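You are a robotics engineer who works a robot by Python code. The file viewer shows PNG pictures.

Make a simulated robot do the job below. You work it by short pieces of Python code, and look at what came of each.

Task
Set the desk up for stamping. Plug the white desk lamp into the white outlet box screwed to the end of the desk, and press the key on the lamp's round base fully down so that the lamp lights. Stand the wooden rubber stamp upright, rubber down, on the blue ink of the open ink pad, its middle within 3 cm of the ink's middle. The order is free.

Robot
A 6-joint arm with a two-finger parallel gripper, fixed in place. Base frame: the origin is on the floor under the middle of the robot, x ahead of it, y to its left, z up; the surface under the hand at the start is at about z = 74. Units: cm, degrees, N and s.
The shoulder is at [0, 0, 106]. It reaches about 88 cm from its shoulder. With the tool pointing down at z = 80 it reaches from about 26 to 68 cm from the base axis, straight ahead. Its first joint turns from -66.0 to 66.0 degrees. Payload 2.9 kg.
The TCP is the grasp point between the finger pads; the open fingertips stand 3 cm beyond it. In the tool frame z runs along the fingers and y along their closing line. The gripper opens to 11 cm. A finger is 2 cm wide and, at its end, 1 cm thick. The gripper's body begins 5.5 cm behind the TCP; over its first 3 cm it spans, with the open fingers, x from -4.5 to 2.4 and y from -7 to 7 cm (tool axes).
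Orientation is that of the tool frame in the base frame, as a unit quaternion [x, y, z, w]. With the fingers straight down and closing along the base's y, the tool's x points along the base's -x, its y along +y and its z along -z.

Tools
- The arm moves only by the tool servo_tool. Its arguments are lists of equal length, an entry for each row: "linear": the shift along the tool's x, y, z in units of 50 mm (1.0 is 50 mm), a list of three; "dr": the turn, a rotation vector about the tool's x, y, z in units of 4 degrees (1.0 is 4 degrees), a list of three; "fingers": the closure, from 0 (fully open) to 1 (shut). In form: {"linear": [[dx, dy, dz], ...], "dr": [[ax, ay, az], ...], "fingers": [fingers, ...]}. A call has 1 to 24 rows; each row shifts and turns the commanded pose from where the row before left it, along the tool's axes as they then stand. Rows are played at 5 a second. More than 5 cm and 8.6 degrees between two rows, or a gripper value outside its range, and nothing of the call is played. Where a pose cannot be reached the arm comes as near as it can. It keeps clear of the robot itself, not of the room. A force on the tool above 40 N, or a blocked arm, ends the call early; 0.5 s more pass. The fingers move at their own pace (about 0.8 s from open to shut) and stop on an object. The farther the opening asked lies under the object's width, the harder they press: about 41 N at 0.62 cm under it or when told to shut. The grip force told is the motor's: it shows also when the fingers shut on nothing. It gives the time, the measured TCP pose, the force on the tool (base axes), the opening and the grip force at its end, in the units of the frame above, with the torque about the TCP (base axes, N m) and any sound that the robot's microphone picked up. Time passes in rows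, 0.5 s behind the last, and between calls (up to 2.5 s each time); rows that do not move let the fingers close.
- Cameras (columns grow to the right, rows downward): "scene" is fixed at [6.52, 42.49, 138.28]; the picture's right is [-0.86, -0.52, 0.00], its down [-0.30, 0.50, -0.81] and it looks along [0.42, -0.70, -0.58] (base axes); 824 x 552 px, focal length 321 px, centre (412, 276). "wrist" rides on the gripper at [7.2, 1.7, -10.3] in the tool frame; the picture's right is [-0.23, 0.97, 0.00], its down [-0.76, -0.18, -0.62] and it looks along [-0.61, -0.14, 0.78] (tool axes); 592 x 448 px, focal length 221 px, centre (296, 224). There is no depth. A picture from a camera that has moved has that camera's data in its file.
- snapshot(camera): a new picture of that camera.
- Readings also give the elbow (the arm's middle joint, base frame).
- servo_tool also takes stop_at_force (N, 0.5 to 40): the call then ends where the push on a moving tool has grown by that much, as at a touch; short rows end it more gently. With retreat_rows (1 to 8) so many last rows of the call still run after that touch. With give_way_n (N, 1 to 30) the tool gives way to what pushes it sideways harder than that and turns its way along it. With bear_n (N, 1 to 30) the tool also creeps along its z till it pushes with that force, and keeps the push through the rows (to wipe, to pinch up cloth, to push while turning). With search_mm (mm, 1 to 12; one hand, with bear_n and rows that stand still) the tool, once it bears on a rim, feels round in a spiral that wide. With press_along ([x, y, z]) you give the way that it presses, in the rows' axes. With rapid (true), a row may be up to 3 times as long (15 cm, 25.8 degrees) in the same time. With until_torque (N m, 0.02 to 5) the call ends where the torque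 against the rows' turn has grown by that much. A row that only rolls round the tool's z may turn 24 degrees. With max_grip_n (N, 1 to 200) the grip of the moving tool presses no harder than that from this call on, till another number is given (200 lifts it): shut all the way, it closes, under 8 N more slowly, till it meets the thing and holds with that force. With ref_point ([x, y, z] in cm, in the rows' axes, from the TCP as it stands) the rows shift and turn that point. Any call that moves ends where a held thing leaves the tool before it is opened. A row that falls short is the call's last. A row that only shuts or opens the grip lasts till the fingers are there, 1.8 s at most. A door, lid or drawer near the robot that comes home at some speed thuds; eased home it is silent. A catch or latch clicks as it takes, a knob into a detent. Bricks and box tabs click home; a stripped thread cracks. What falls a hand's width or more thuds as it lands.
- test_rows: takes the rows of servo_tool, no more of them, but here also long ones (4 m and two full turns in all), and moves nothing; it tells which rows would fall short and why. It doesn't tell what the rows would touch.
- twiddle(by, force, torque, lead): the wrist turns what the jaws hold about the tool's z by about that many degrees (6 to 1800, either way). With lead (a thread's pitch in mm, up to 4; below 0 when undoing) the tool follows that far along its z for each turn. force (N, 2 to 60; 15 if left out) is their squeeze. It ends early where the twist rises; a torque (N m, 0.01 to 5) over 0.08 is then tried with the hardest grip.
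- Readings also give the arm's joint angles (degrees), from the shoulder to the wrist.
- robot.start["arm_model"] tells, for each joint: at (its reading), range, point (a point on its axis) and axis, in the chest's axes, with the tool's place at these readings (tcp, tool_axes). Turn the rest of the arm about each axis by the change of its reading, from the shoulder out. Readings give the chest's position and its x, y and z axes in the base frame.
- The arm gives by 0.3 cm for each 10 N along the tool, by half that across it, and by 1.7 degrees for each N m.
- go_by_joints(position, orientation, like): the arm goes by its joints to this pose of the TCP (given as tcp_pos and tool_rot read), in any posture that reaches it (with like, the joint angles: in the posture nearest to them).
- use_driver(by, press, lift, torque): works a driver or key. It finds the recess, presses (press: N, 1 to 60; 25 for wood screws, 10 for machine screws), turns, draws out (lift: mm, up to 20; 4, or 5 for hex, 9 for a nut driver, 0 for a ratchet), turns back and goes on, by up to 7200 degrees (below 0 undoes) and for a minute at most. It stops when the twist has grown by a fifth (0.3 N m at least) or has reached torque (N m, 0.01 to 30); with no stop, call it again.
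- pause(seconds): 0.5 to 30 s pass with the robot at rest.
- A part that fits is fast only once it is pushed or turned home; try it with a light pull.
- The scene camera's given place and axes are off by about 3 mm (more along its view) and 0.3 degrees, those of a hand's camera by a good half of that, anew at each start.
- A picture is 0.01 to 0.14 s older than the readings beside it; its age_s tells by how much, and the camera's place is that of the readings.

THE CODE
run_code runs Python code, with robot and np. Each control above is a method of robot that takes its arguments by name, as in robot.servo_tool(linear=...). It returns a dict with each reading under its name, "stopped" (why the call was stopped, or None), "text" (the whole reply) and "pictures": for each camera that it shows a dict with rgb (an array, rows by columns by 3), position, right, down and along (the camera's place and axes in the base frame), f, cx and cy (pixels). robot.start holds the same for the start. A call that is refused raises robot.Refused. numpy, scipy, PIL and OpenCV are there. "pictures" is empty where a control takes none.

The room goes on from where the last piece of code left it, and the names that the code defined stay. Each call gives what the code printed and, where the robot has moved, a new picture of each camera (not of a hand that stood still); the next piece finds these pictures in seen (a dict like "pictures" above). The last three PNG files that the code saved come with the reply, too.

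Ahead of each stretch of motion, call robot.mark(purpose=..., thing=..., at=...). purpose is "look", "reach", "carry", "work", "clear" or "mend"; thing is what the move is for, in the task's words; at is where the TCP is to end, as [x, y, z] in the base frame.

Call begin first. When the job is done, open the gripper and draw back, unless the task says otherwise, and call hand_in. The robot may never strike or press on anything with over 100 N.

Request:
begin()

```text
The code runs in /workdir/runs/start0.
time: 0.0
tcp_pos: [47.34, 7.28, 108.63]
tool_rot: [0.0, 1.0, 0.001, 0.0]
force: [-0.1, -0.1, -0.2]
ft_torque: [0.0, 0.04, 0.01]
width: 11.03
grip_force: 0.0
joint angles: [-8.8, 24.6, 0.0, 88.2, 0.0, 67.2, 8.8]
elbow: [17.66, 3.02, 138.1]
chest position: [-0.02, -0.02, 105.93]
chest axes: [[1.0, 0.0, 0.0], [0.0, 1.0, 0.0], [0.0, 0.0, 1.0]]
at 0 s; pictures: scene, wrist
```

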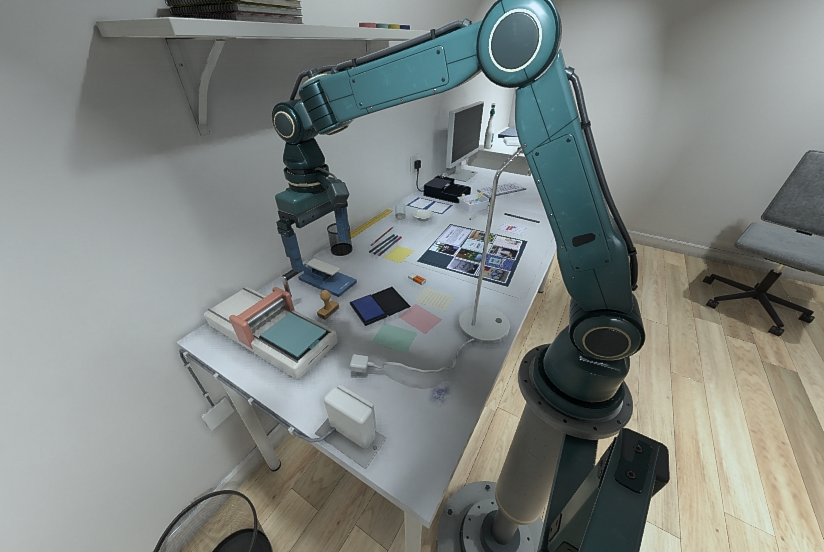

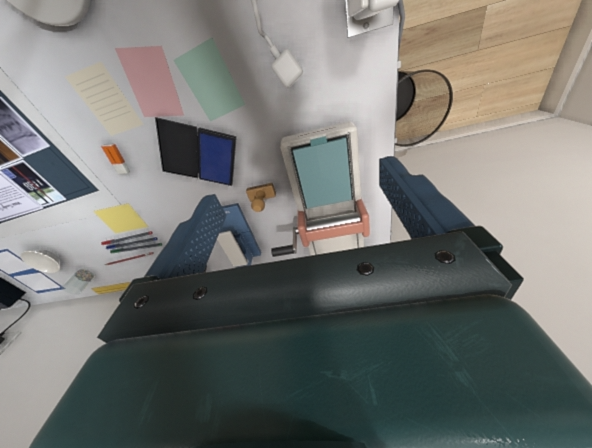

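```python
import numpy as np, cv2
from PIL import Image
S=robot.start
print({k:(v if k not in('pictures',) else None) for k,v in S.items()})
for c,p in S['pictures'].items():
    print(c,{k:v for k,v in p.items() if k!='rgb'})
def crop(p,x0,y0,x1,y1,s,name,grid=True):
    im=p['rgb'][y0:y1,x0:x1]
    im=cv2.resize(im,None,fx=s,fy=s,interpolation=cv2.INTER_CUBIC)
    im=np.ascontiguousarray(im)
    if grid:
        st=10 if (x1-x0)<=160 else 20
        for x in range((x0//st+1)*st,x1,st):
            X=int((x-x0+0.5)*s); cv2.line(im,(X,0),(X,8),(255,0,0),1); cv2.putText(im,str(x),(X-12,20),0,0.35,(255,0,0),1)
        for y in range((y0//st+1)*st,y1,st):
            Y=int((y-y0+0.5)*s); cv2.line(im,(0,Y),(8,Y),(255,0,0),1); cv2.putText(im,str(y),(10,Y+4),0,0.35,(255,0,0),1)
    Image.fromarray(im).save(name)
P0=S['pictures']
crop(P0['scene'],290,320,450,480,6,'a.png')
crop(P0['scene'],290,240,530,380,5,'b.png')
crop(P0['wrist'],220,0,420,130,6,'c.png')
```

```text
{'stopped': None, 'text': 'time: 0.0\ntcp_pos: [47.34, 7.28, 108.63]\ntool_rot: [0.0, 1.0, 0.001, 0.0]\nforce: [-0.1, -0.1, -0.2]\nft_torque: [0.0, 0.04, 0.01]\nwidth: 11.03\ngrip_force: 0.0\njoint angles: [-8.8, 24.6, 0.0, 88.2, 0.0, 67.2, 8.8]\nelbow: [17.66, 3.02, 138.1]\nchest position: [-0.02, -0.02, 105.93]\nchest axes: [[1.0, 0.0, 0.0], [0.0, 1.0, 0.0], [0.0, 0.0, 1.0]]', 'time': 0.0, 'tcp_pos': [47.34, 7.28, 108.63], 'tool_rot': [0.0, 1.0, 0.001, 0.0], 'force': [-0.1, -0.1, -0.2], 'ft_torque': [0.0, 0.04, 0.01], 'width': 11.03, 'grip_force': 0.0, 'joint angles': [-8.8, 24.6, 0.0, 88.2, 0.0, 67.2, 8.8], 'elbow': [17.66, 3.02, 138.1], 'chest position': [-0.02, -0.02, 105.93], 'chest axes': [[1.0, 0.0, 0.0], [0.0, 1.0, 0.0], [0.0, 0.0, 1.0]], 'pictures': None, 'arm_model': {'at': [-8.75, 24.61, 0.0, 88.22,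 0.0, 67.17, 8.75], 'range': [[-64.0, 64.0], [-84.0, 118.0], [0.0, 0.0], [2.0, 147.0], [-84.0, 84.0], [-115.0, 115.0], [-172.0, 172.0]], 'point': [[0.0, 0.0, -11.9], [0.0, 0.0, 0.0], [4.53, 0.7, 10.02], [17.73, 2.73, 32.17], [41.82, 6.44, 25.07], [47.34, 7.29, 22.72], [47.34, 7.29, 16.12]], 'axis': [[0.0, 0.0, -1.0], [-0.1521, 0.9884, 0.0], [0.0, 0.0, 0.0], [-0.1521, 0.9884, 0.0], [-0.3835, -0.059, -0.9216], [-0.1522, 0.9884, 0.0], [0.0, 0.0, -1.0]], 'slides': [False, False, False, False, False, False, False], 'tcp': [47.34, 7.29, 2.62], 'tool_axes': [[-1.0, 0.0, 0.0], [0.0, 1.0, 0.0], [0.0, 0.0, -1.0]]}}
scene {'position': array([  6.52,  42.49, 138.28]), 'right': array([-0.8572, -0.515 ,  0.    ]), 'down': array([-0.3006,  0.5003, -0.812 ]), 'along': array([ 0.4182, -0.696 , -0.5837]), 'f': 321.1, 'cx': 412.0, 'cy': 276.0, 'age_s': 0.045}
wrist {'position': array([ 40.15,   8.86, 119.13]), 'right': array([ 0.2274,  0.9738, -0.0011]), 'down': array([ 0.7616, -0.1772,  0.6234]), 'along': array([ 0.6069, -0.1426, -0.7819]), 'f': 221.3, 'cx': 296.0, 'cy': 224.0, 'age_s': 0.023}
at 0 s; pictures: a.png, b.png, c.png
```

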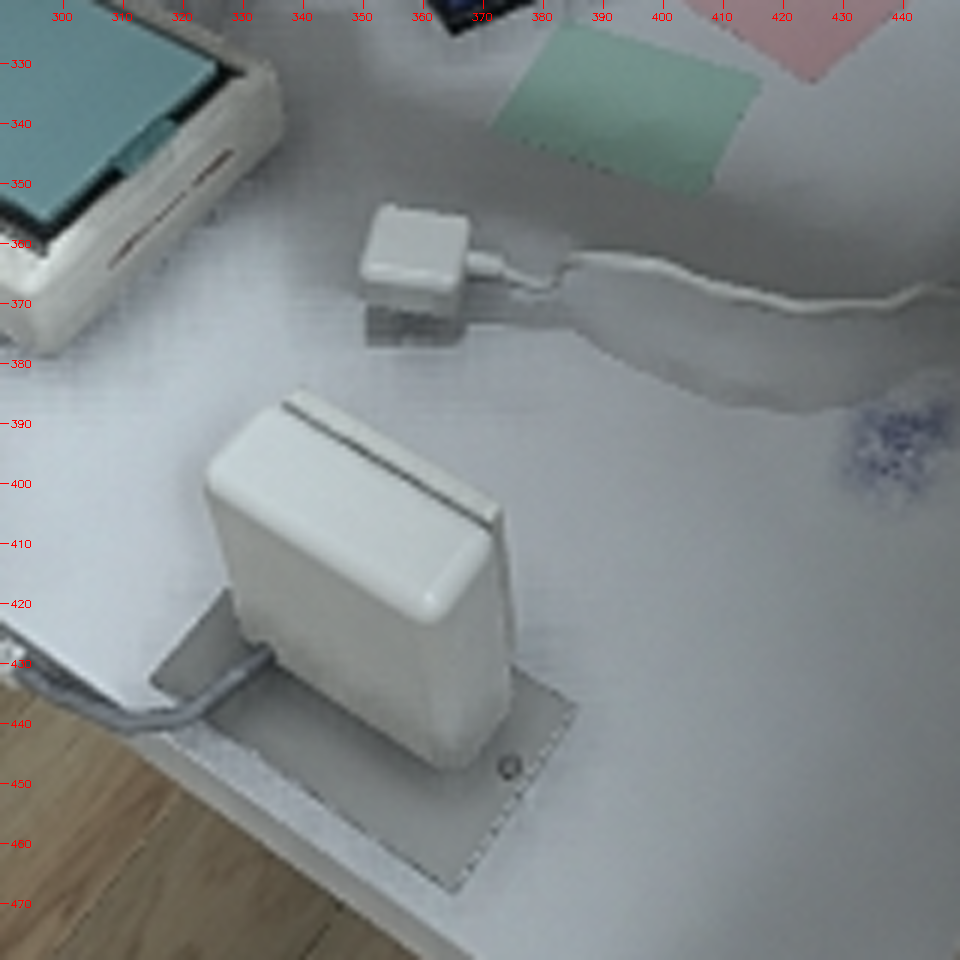

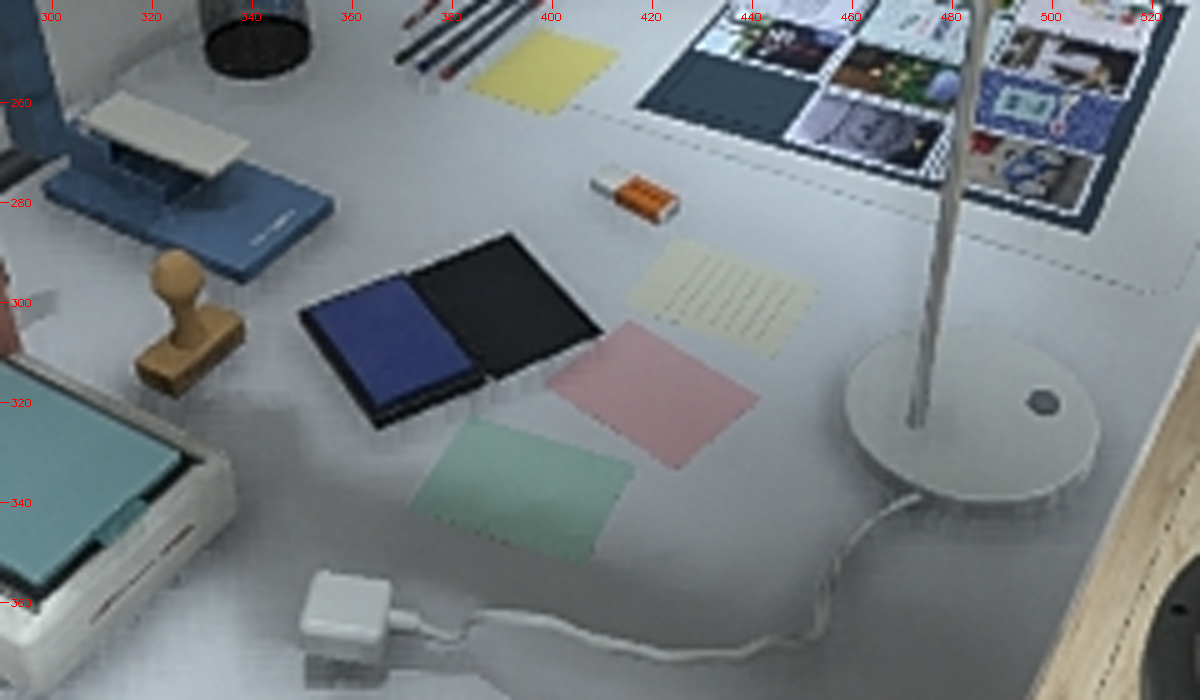

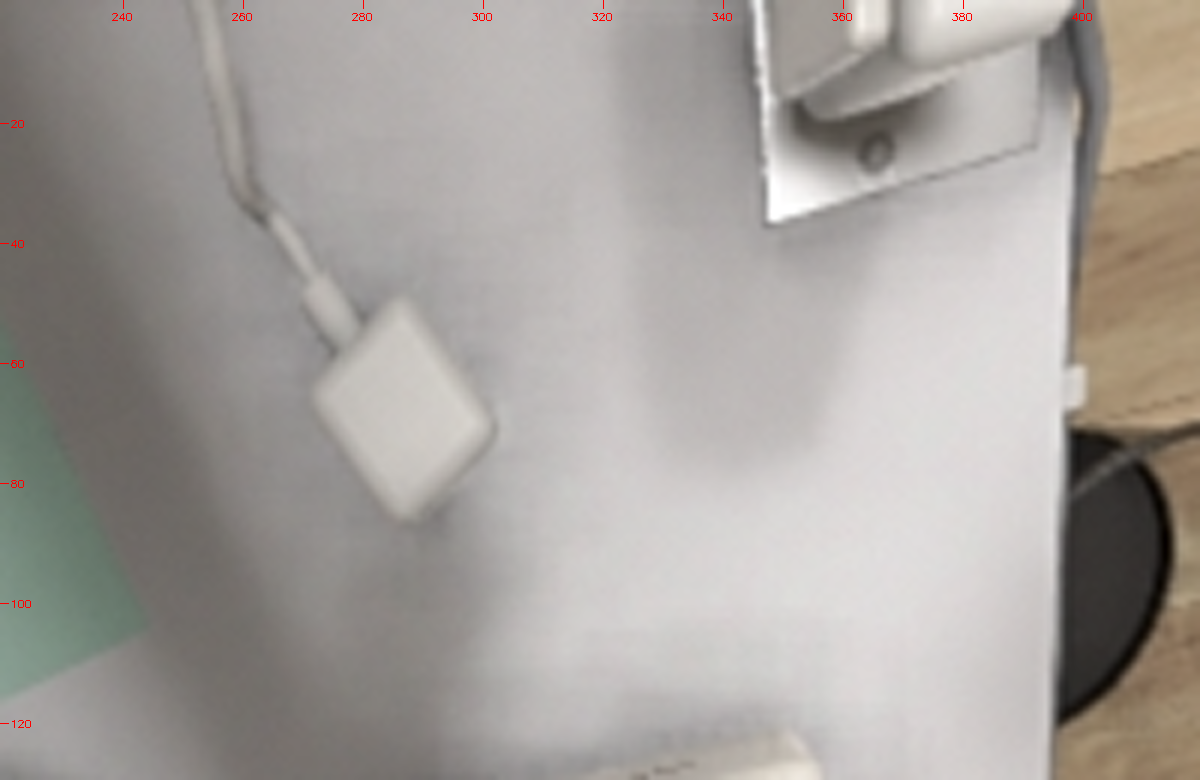

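```python
from scipy.spatial.transform import Rotation as R, Slerp
np.set_printoptions(precision=2,suppress=True)
def ray(p,u,v):
    d=np.array(p['along'])+np.array(p['right'])*(u-p['cx'])/p['f']+np.array(p['down'])*(v-p['cy'])/p['f']
    return np.array(p['position'],float),d/np.linalg.norm(d)
def onz(p,u,v,z):
    o,d=ray(p,u,v); return o+d*(z-o[2])/d[2]
def onplane(p,u,v,pt,n):
    o,d=ray(p,u,v); n=np.array(n,float); return o+d*((np.array(pt)-o)@n)/(d@n)
def tri(*obs):
    A=np.zeros((3,3));b=np.zeros(3);rs=[]
    for p,u,v in obs:
        o,d=ray(p,u,v);M=np.eye(3)-np.outer(d,d);A+=M;b+=M@o;rs.append((o,M))
    x=np.linalg.solve(A,b)
    return x,np.array([np.linalg.norm(M@(x-o)) for o,M in rs])
def proj(p,X):
    d=np.array(X,float)-p['position']; z=d@p['along']
    return np.stack([p['cx']+p['f']*(d@p['right'])/z,p['cy']+p['f']*(d@p['down'])/z],-1)
sc,wr=P0['scene'],P0['wrist']
crop(sc,340,345,400,385,18,'a.png')
crop(wr,140,100,300,230,7,'b.png')
crop(sc,305,275,415,335,10,'c.png')
print('plate corner',tri((sc,314.5,433),(wr,392.5,23.5)))
for uv in [(314.5,433),(365,468),(385.5,437)]: print(onz(sc,*uv,74.2))
for uv in [(347.5,36.5),(392.5,23.5),(365.5,24.5)]: print(onz(wr,*uv,74.2))
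print('plug top')
print(tri((sc,353,353.5),(wr,287,86)))
print(tri((sc,367.5,355.5),(wr,272,65)))
print(tri((sc,366,367),(wr,286.5,49)))
print(tri((sc,350,364.5),(wr,302,71)))
```

```text
plate corner (array([40.74, 23.41, 75.01]), array([0.08, 0.08]))
[41.25 23.21 74.2 ]
[28.33 23.22 74.2 ]
[28.39 16.45 74.2 ]
[40.65 16.89 74.2 ]
[40.69 23.62 74.2 ]
[39.87 19.65 74.2 ]
plug top
(array([44.27,  6.44, 79.8 ]), array([0.01, 0.01]))
(array([41.26,  4.93, 79.38]), array([0.03, 0.03]))
(array([39.93,  7.4 , 78.73]), array([0.08, 0.08]))
(array([42.99,  9.08, 79.47]), array([0.01, 0.01]))
at 0 s; pictures: a.png, b.png, c.png
```

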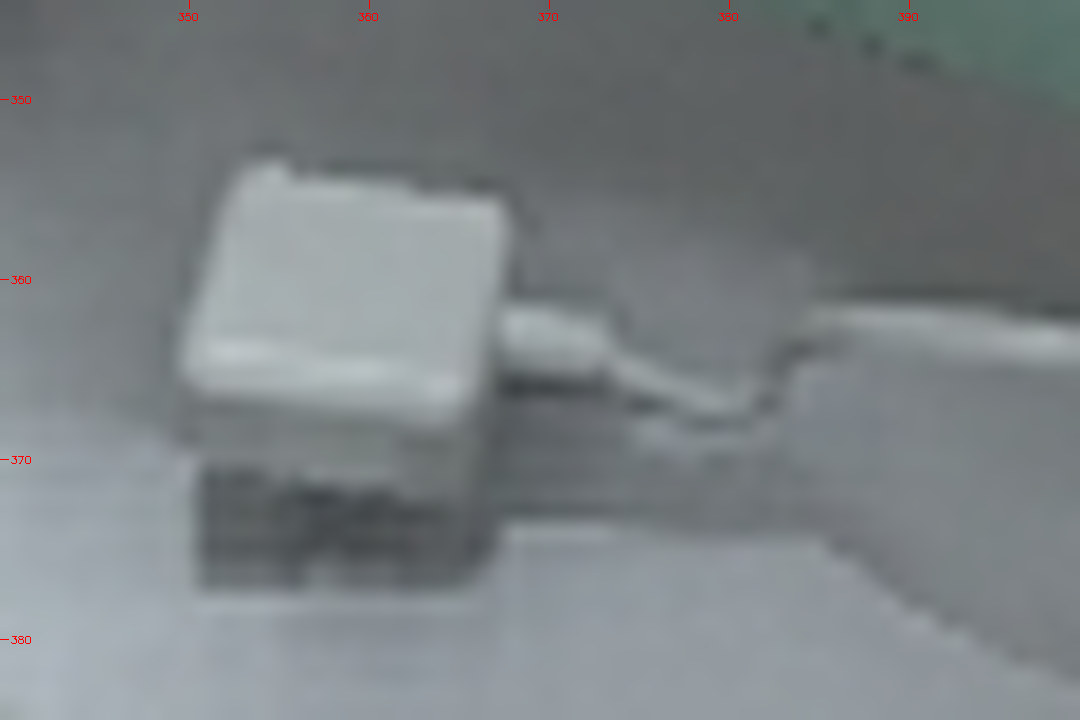

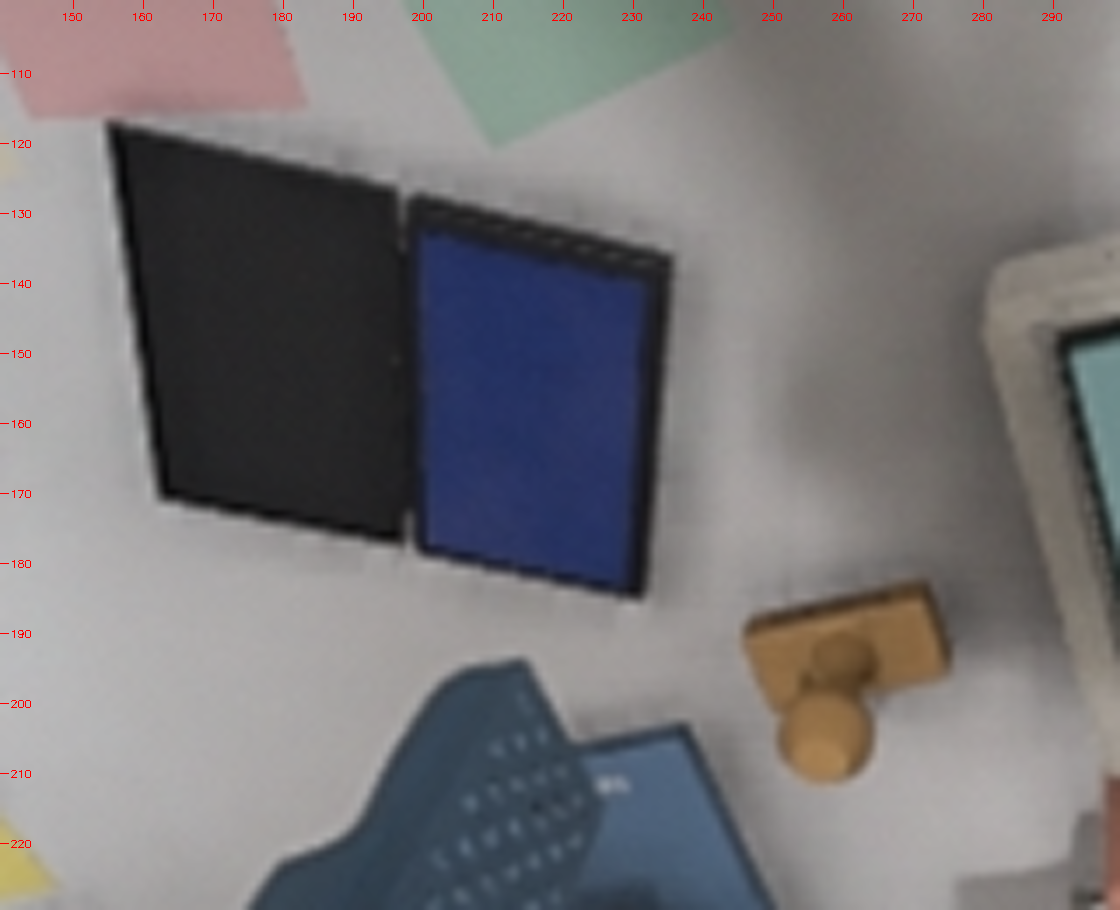

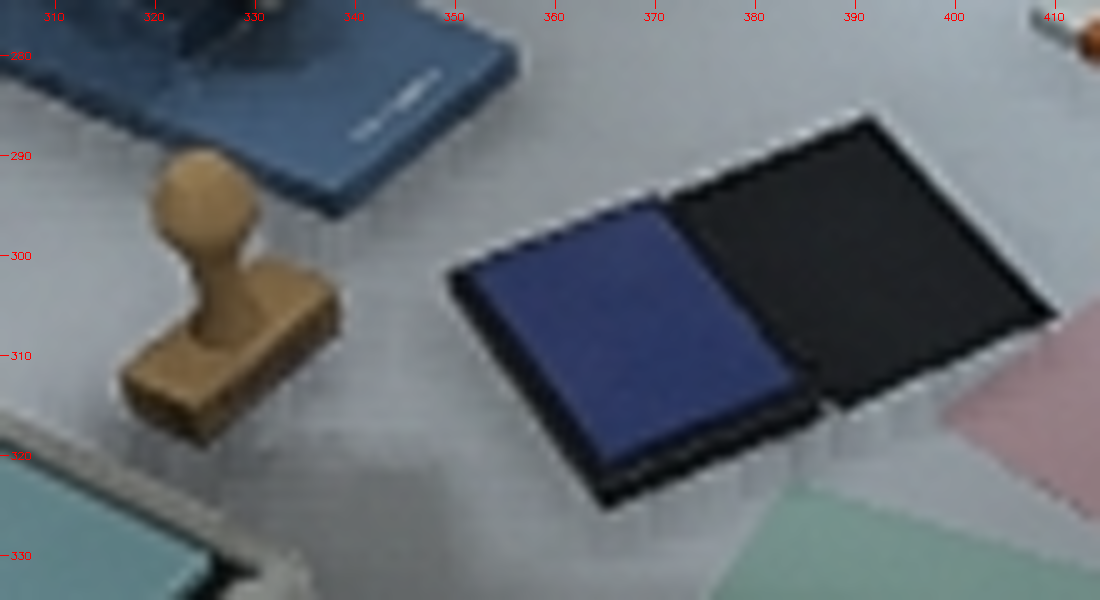

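```python
print('ink')
ink=[tri((sc,351.7,301.3),(wr,229,182.5)),tri((sc,369.3,295),(wr,200.5,176.8)),tri((sc,384,312.3),(wr,199.5,132.5)),tri((sc,365,320.7),(wr,232.5,139.8))]
for i in ink: print(i)
print(np.mean([i[0] for i in ink],0))
print('knob',tri((sc,325,294.7),(wr,257.5,204.7)))
print('stamp top corners')
print(tri((sc,316.7,312),(wr,275.5,195.7)))
print(tri((sc,324.3,315.5),(wr,272.3,184.5)))
print(tri((sc,338.5,303),(wr,246,190)))
print('papers')
print(tri((sc,371,340.5),(wr,210.7,120.7)))
print(tri((sc,398.5,316.3),(wr,183.7,114.7)))
print(tri((sc,407,352.5),(wr,245,104.5)))
print(tri((sc,425,333.5),(wr,163,46)))
print(tri((sc,441.5,319),(wr,115.5,47.5)))
print(tri((sc,416.5,333),(wr,174.5,60)))
for z in (75,76,77): print('key',onz(sc,498.3,320,z),'base',onz(sc,484,322,z),'stem',onz(sc,473,324,z))
crop(sc,440,120,580,350,5,'a.png')
crop(wr,0,0,260,140,5,'b.png')
crop(sc,450,295,520,350,14,'c.png')
```

```text
ink
(array([58.27, -9.67, 77.94]), array([0., 0.]))
(array([ 55.89, -14.94,  77.63]), array([0.03, 0.03]))
(array([ 47.85, -10.98,  77.48]), array([0.05, 0.05]))
(array([50.48, -5.73, 77.27]), array([0.03, 0.03]))
[ 53.12 -10.33  77.58]
knob (array([62.05, -3.96, 82.78]), array([0.14, 0.14]))
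stamp top corners
(array([63.63, -1.16, 77.87]), array([0.09, 0.09]))
(array([60.71, -1.03, 78.05]), array([0.02, 0.02]))
(array([60.45, -6.62, 78.57]), array([0.03, 0.03]))
papers
(array([49.04, -9.24, 68.86]), array([2.51, 2.51]))
(array([ 44.67, -13.25,  75.6 ]), array([0.17, 0.17]))
(array([42.87, -6.23, 67.96]), array([4.67, 4.67]))
(array([ 35.12, -11.42,  75.25]), array([0.28, 0.28]))
(array([ 33.69, -18.52,  75.53]), array([0.23, 0.23]))
(array([ 37.15, -10.57,  75.22]), array([0.16, 0.16]))
key [ 19.87 -27.24  75.  ] base [ 23.06 -24.39  75.  ] stem [ 25.4  -22.04  75.  ]
key [ 19.66 -26.14  76.  ] base [ 22.79 -23.33  76.  ] stem [ 25.11 -21.02  76.  ]
key [ 19.45 -25.04  77.  ] base [ 22.53 -22.27  77.  ] stem [ 24.81 -20.    77.  ]
at 0 s; pictures: a.png, b.png, c.png
```

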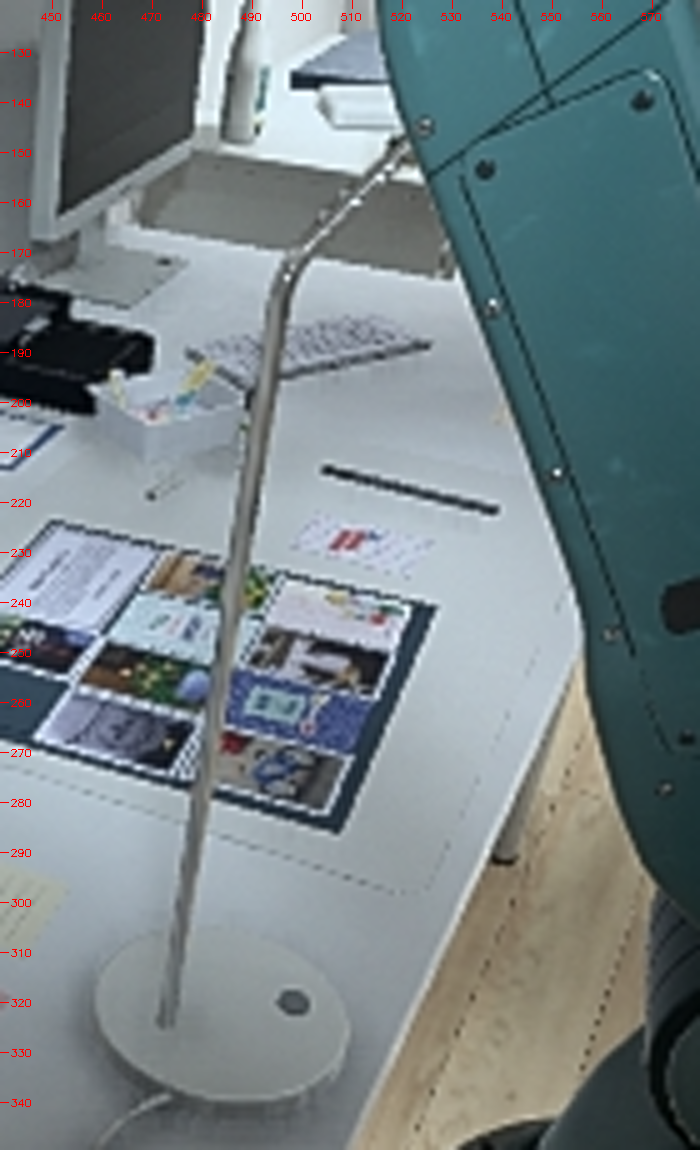

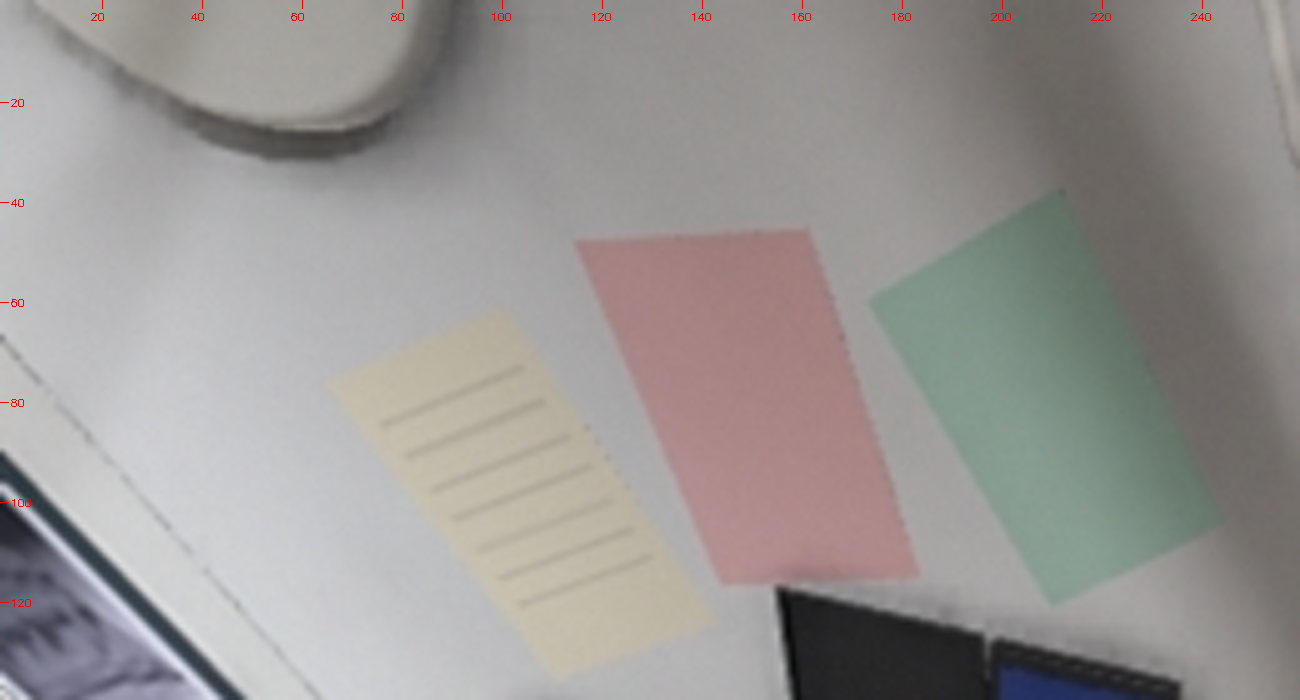

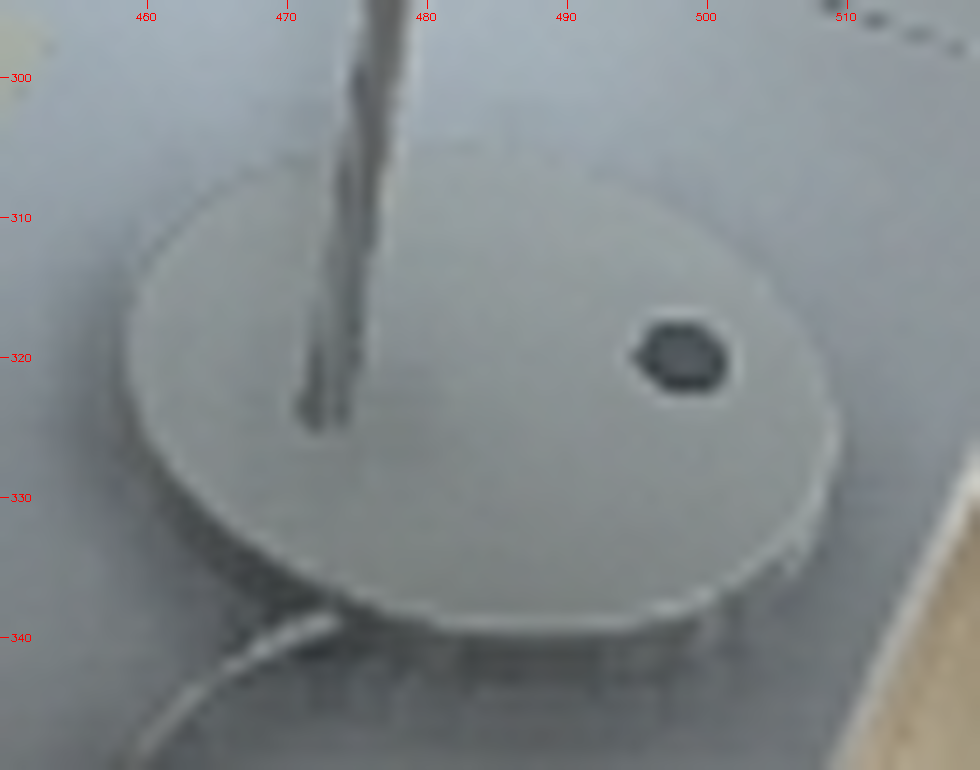

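```python
from scipy.optimize import least_squares
AM=S['arm_model']; CH=np.array([0,0,106.0])
q0=np.array(AM['at']); RNG=np.array(AM['range'])
def fk(q,pts=False):
    Rm=np.eye(3);t=np.zeros(3);P=[]
    for i in range(7):
        p=np.array(AM['point'][i]);a=np.array(AM['axis'][i])
        P.append(Rm@p+t+CH)
        if np.linalg.norm(a)<0.5: continue
        Ri=R.from_rotvec(a/np.linalg.norm(a)*np.radians(q[i]-q0[i])).as_matrix()
        t=t+Rm@(p-Ri@p);Rm=Rm@Ri
    pos=Rm@np.array(AM['tcp'])+t+CH; M=Rm@np.array(AM['tool_axes']).T
    return (pos,M,np.array(P)) if pts else (pos,M)
IDX=[0,1,3,4,5,6]
def ik(pos,M,seed=None):
    seed=q0 if seed is None else np.array(seed)
    def f(x):
        q=np.zeros(7);q[IDX]=x;p,m=fk(q)
        return np.r_[p-pos,20*R.from_matrix(m@M.T).as_rotvec()]
    lo,hi=RNG[IDX,0],RNG[IDX,1]
    r=least_squares(f,np.clip(seed[IDX],lo+.01,hi-.01),bounds=(lo,hi))
    q=np.zeros(7);q[IDX]=r.x
    return q,np.linalg.norm(r.fun)
print(fk(q0,True))
st=onz(sc,473,324,77); key=onz(sc,498.3,320,77.2)
for z in (100,105,108,110,112): print(z,proj(sc,[st[0],st[1],z]))
dirn=(key-st);dirn[2]=0;dirn/=np.linalg.norm(dirn);n=np.cross(dirn,[0,0,1])
for uv in [(497,174),(508,161),(520,148)]: print(onplane(sc,*uv,st,n))
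print('box')
for z in (84,85,86):
    print(z,[onz(sc,*uv,z) for uv in [(339,384),(373.5,404.5),(361.5,422),(323.5,398.5)]])
print([onz(sc,*uv,75.3) for uv in [(314.5,433),(365,468),(385.5,437),(365,448.5),(374.5,447)]])
im=cv2.resize(sc['rgb'],None,fx=2,fy=2,interpolation=cv2.INTER_CUBIC)
for p in fk(q0,True)[2]:
    u=proj(sc,p)*2; cv2.circle(im,(int(u[0]),int(u[1])),5,(255,0,0),-1)
Image.fromarray(im).save('a.png')
```

```text
(array([ 47.34,   7.29, 108.62]), array([[-1.,  0.,  0.],
       [ 0.,  1.,  0.],
       [ 0.,  0., -1.]]), array([[  0.  ,   0.  ,  94.1 ],
       [  0.  ,   0.  , 106.  ],
       [  4.53,   0.7 , 116.02],
       [ 17.73,   2.73, 138.17],
       [ 41.82,   6.44, 131.07],
       [ 47.34,   7.29, 128.72],
       [ 47.34,   7.29, 122.12]]))
100 [484.13 251.18]
105 [487.11 231.68]
108 [489.02 219.19]
110 [490.35 210.5 ]
112 [491.73 201.51]
[ 24.64 -20.15 117.69]
[ 23.25 -21.39 120.1 ]
[ 21.76 -22.72 122.41]
box
84 [array([38.95, 16.48, 84.  ]), array([30.46, 16.56, 84.  ]), array([30.24, 20.42, 84.  ]), array([39.31, 20.43, 84.  ])]
85 [array([38.36, 16.95, 85.  ]), array([30.01, 17.04, 85.  ]), array([29.8 , 20.82, 85.  ]), array([38.71, 20.83, 85.  ])]
86 [array([37.76, 17.43, 86.  ]), array([29.57, 17.52, 86.  ]), array([29.36, 21.23, 86.  ]), array([38.1 , 21.24, 86.  ])]
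[array([40.65, 23.55, 75.3 ]), array([27.96, 23.55, 75.3 ]), array([28.02, 16.9 , 75.3 ]), array([30.12, 20.76, 75.3 ]), array([28.72, 19.59, 75.3 ])]
at 0 s; pictures: a.png
```

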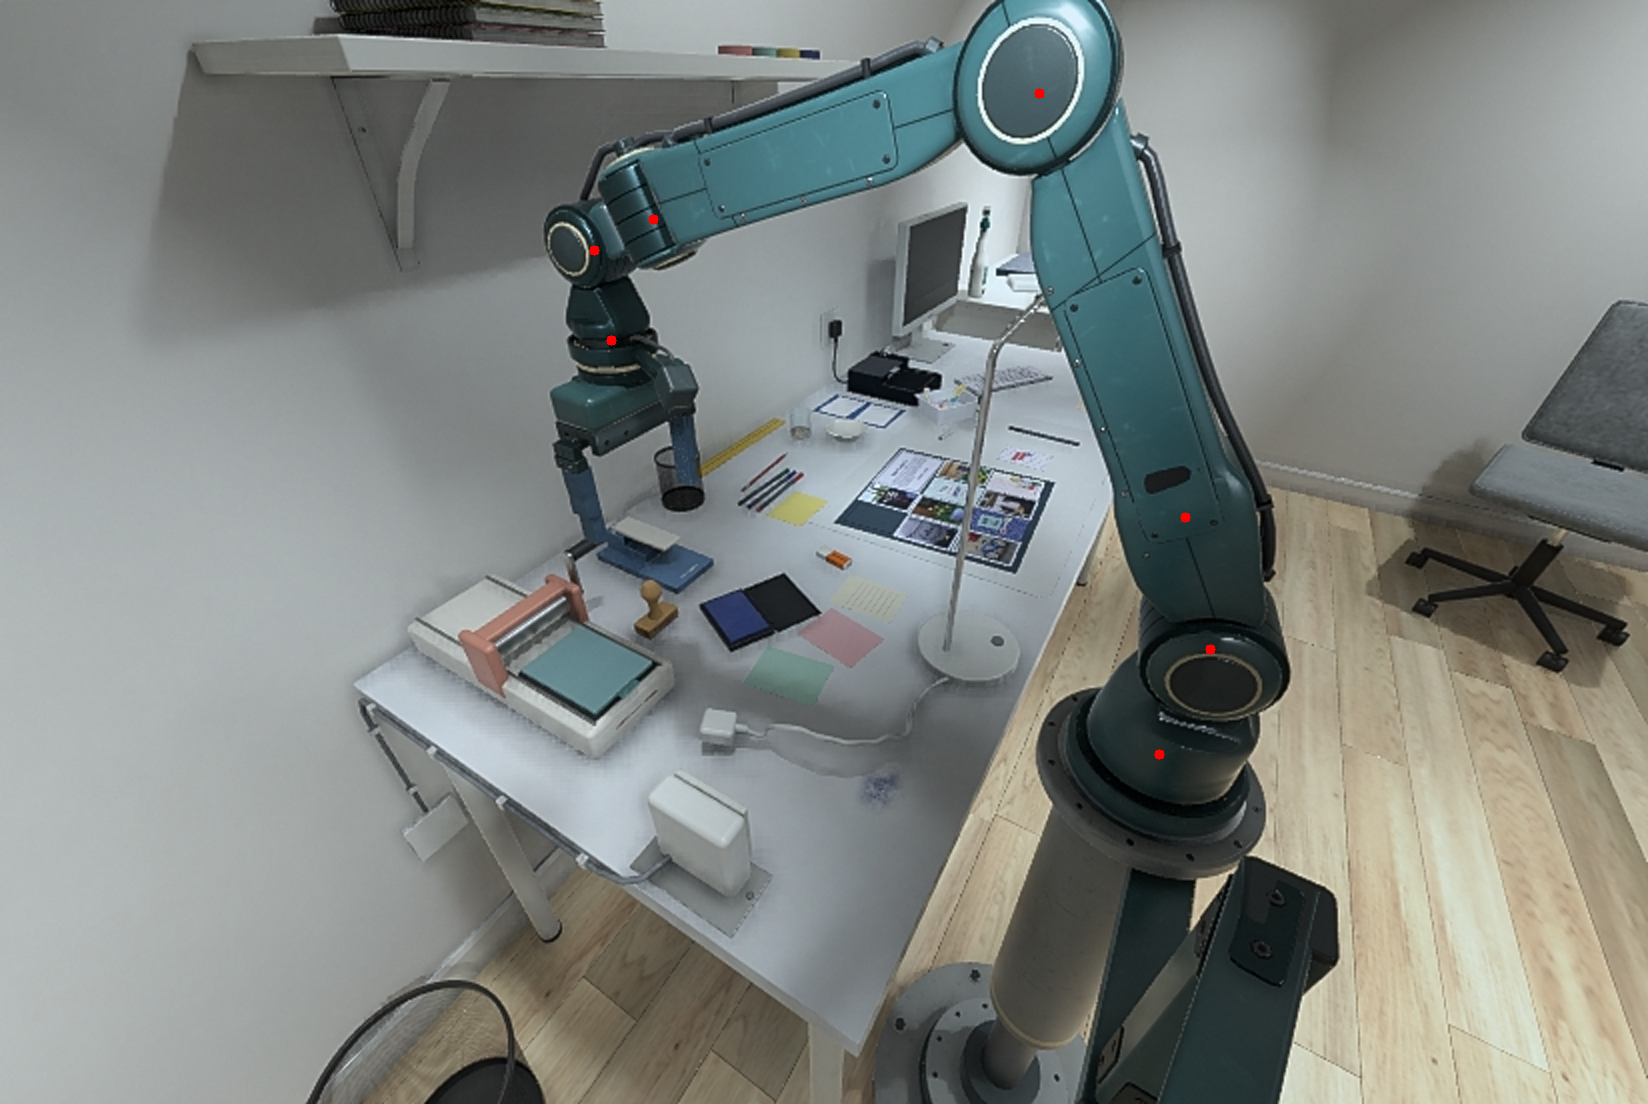

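```python
def Rz(a): return R.from_euler('z',a,degrees=True).as_matrix()
def Rx(a): return R.from_euler('x',a,degrees=True).as_matrix()
def Ry(a): return R.from_euler('y',a,degrees=True).as_matrix()
DOWN=np.array([[-1,0,0],[0,1,0],[0,0,-1.]])
rng=np.random.default_rng(0)
def ikall(pos,M,n=12):
    out=[];best=None
    for i in range(n):
        s=q0 if i==0 else rng.uniform(RNG[:,0],RNG[:,1]+1e-9)
        q,e=ik(pos,M,s)
        if best is None or e<best[1]: best=(q,e)
        if e<0.05 and not any(np.abs(q-o).max()<2 for o in out): out.append(q)
    return out if out else ['no %.1f'%best[1],best[0].round()]
def toolM(pins,up,a,flip=False):
    pins=np.array(pins,float);up=np.array(up,float);a=np.radians(a)
    z=np.cos(a)*pins-np.sin(a)*up; x=np.sin(a)*pins+np.cos(a)*up
    if flip:x=-x
    return np.stack([x,np.cross(z,x),z],1)
u=np.array([np.cos(np.radians(28)),np.sin(np.radians(28)),0])
np.set_printoptions(precision=1)
for a in (0,15,30,45,60):
    for fl in (False,True):
        print(a,fl,'pick',ikall(np.array([42,7,79.]),toolM([0,0,-1],u,a,fl)),'ins',ikall(np.array([34.2,14,81.]),toolM([0,1,0],[0,0,1],a,fl)))
for yaw in (0,64):
    print(ikall(np.array([62,-4,83.]),Rz(yaw)@DOWN),ikall(np.array([62,-4,92.]),Rz(yaw)@DOWN),ikall(np.array([53,-10,85.]),Rz(yaw)@DOWN))
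np.set_printoptions(precision=2)
```

```text
0 False pick [array([ -9.5,  49.3,   0. , 111.9,   0. ,  18.8, 161.5])] ins ['no 0.5', array([ 20.,  83.,   0., 109., -84.,  19.,  76.])]
0 True pick [array([ -9.5,  49.3,   0. , 111.9,   0. ,  18.8, -18.5])] ins ['no 0.5', array([  20.,   83.,    0.,  109.,  -84.,   19., -104.])]
15 False pick [array([-12.1,  53.8,   0. , 100.5,   5.3,  40. , 161.2])] ins [array([ 18.5,  73.8,   0. , 116.4, -71.3,  14.9,  74.9])]
15 True pick [array([-12.1,  53.8,   0. , 100.5,   5.3,  40. , -18.8])] ins [array([  18.5,   73.8,    0. ,  116.4,  -71.3,   14.9, -105.1])]
30 False pick [array([-14.5,  60.7,   0. ,  87.8,  13.5,  60.1, 156.5])] ins [array([ 14.3,  63.8,   0. , 122.6, -58.2,   9.1,  77.2])]
30 True pick [array([-14.5,  60.7,   0. ,  87.8,  13.5,  60.1, -23.5])] ins [array([  14.3,   63.8,    0. ,  122.6,  -58.2,    9.1, -102.8])]
45 False pick [array([-18.1,  71.2,   0. ,  71.4,  41.1,  79.4, 132.3])] ins [array([  7.5,  54.8,   0. , 126.5, -44.7,   4.4,  83.8])]
45 True pick [array([-18.1,  71.2,   0. ,  71.4,  41.1,  79.4, -47.7])] ins [array([  7.5,  54.8,   0. , 126.5, -44.7,   4.4, -96.2])]
60 False pick [array([ -10.3,   82.6,    0. ,   53.2,  -50.5,  110. , -140.3])] ins [array([ -1.5,  47.7,   0. , 128. , -30. ,   3. ,  93.5])]
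60 True pick [array([-10.3,  82.6,   0. ,  53.2, -50.5, 110. ,  39.7])] ins [array([ -1.5,  47.7,   0. , 128. , -30. ,   3. , -86.5])]
[array([ 3.7, 65.8,  0. , 58.6,  0. , 55.6, -3.7])] [array([ 3.7, 58. ,  0. , 57.7,  0. , 64.4, -3.7])] [array([ 10.7,  52. ,   0. ,  85.7,   0. ,  42.3, -10.7])]
[array([  3.7,  65.8,   0. ,  58.6,   0. ,  55.6, -67.7])] [array([  3.7,  58. ,   0. ,  57.7,   0. ,  64.4, -67.7])] [array([ 10.7,  52. ,   0. ,  85.7,   0. ,  42.3, -74.7])]
at 0 s; pictures: none, as the robot has not moved
```

```python
cur={'p':np.array(S['tcp_pos']),'M':R.from_quat(S['tool_rot']).as_matrix(),'f':0.0,'q':np.array(S['joint angles'])}
LOG=[]
def upd(r):
    cur['p']=np.array(r['tcp_pos']);cur['M']=R.from_quat(r['tool_rot']).as_matrix();cur['q']=np.array(r['joint angles']);LOG.append(r)
def plan(wps,step=3.0,rstep=6.0,n=None,ease=True,blend=0.0,start=None):
    # wps: list of (pos,M,f); smooth poses along them
    s0=start or (cur['p'],cur['M'],cur['f'])
    W=[s0]+[(np.array(p,float),M,f) for p,M,f in wps]
    L=[0]
    for a,b in zip(W[:-1],W[1:]):
        L.append(L[-1]+max(np.linalg.norm(b[0]-a[0])/step,np.degrees(R.from_matrix(a[1].T@b[1]).magnitude())/rstep,1e-3))
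    L=np.array(L)
    if n is None: n=int(np.ceil(L[-1]))+(2 if ease else 0)
    v=np.ones(n)
    if ease and n>=4: v[0]=v[-1]=1/3; v[1]=v[-2]=2/3
    s=np.cumsum(v)/v.sum()*L[-1]
    sl=Slerp(L,R.from_matrix([w[1] for w in W]))
    out=[]
    for x in s:
        x=min(x,L[-1]);h=min(blend,x,L[-1]-x)
        xs=np.clip(np.linspace(x-h,x+h,9),0,L[-1])
        p=np.array([np.interp(xs,L,[w[0][k] for w in W]).mean() for k in range(3)])
        out.append((p,sl(xs).mean().as_matrix(),float(np.interp(x,L,[w[2] for w in W]))))
    return out
def rows(poses,start=None):
    p,M=(start or (cur['p'],cur['M']))[:2];lin=[];dr=[];fi=[]
    for P,N,f in poses:
        lin.append((M.T@(P-p)/5).tolist());dr.append((np.degrees(R.from_matrix(M.T@N).as_rotvec())/4).tolist());fi.append(float(np.clip(f,0,1)));p,M=P,N
    return dict(linear=lin,dr=dr,fingers=fi)
def play(poses,start=None,**kw):
    r=robot.servo_tool(**rows(poses,start),**kw);upd(r);cur['f']=poses[-1][2]
    print(r['text'].split('elbow')[0].replace('\n',' | '),'| stopped:',r['stopped'])
    extra=r['text'].split('chest axes')[-1].split('\n',1)[-1]
    print(extra)
    return r
robot.mark(purpose='reach',thing='wooden rubber stamp',at=[62,-4,82.7])
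r=play(plan([([61.6,-3.8,90],DOWN,0.42)]))
W1=r['pictures']['wrist'];S1=r['pictures']['scene']
print(proj(W1,[62.05,-3.96,82.78]))
crop(W1,100,40,400,260,4,'a.png')
```

```text
time: 3.0 | tcp_pos: [61.49, -3.9, 89.97] | tool_rot: [0.0, 1.0, 0.0, 0.002] | force: [0.2, 0.0, 0.8] | ft_torque: [0.0, 0.0, 0.02] | width: 6.25 | grip_force: 0.1 | joint angles: [3.5, 58.6, 0.0, 60.2, 0.0, 60.9, -3.6] |  | stopped: None
: [[1.0, 0.0, 0.0], [0.0, 1.0, 0.0], [0.0, 0.0, 1.0]]
Traceback (most recent call last):
  File "code6", line 39, in <module>
    W1=r['pictures']['wrist'];S1=r['pictures']['scene']
       ~~~~~~~~~~~~~^^^^^^^^^
KeyError: 'wrist'
at 3 s; pictures: scene, wrist
```

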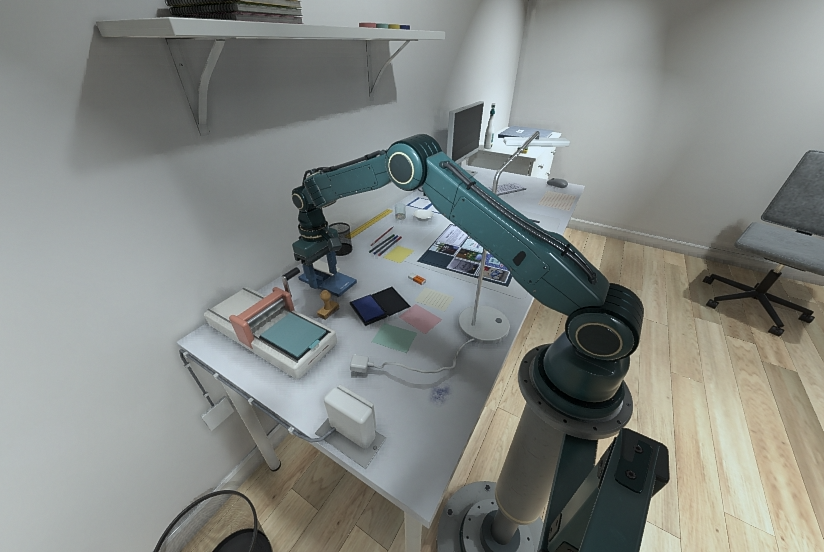

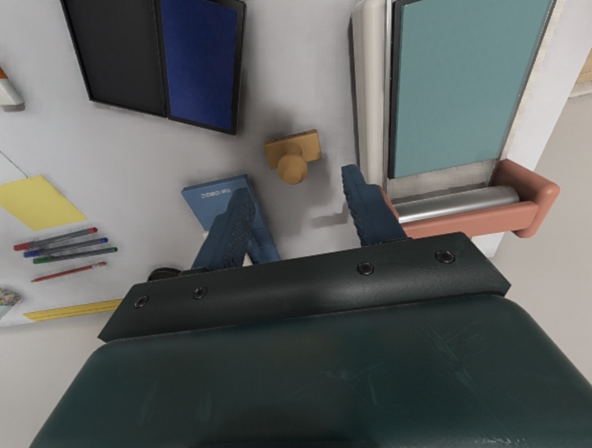

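```python
def play(poses,start=None,**kw):
    r=robot.servo_tool(**rows(poses,start),**kw);upd(r);cur['f']=poses[-1][2]
    print(' | '.join(l for l in r['text'].split('\n') if not l.startswith(('chest','elbow'))),'| stopped:',r['stopped'])
    return r
W1=seen['wrist'];S1=seen['scene']
print(proj(W1,[62.05,-3.96,82.78]))
crop(W1,240,110,340,200,10,'a.png')
crop(W1,140,0,270,150,7,'b.png')
crop(S1,470,110,590,210,9,'c.png')
```

```text
[295.46 166.31]
at 3 s; pictures: a.png, b.png, c.png
```

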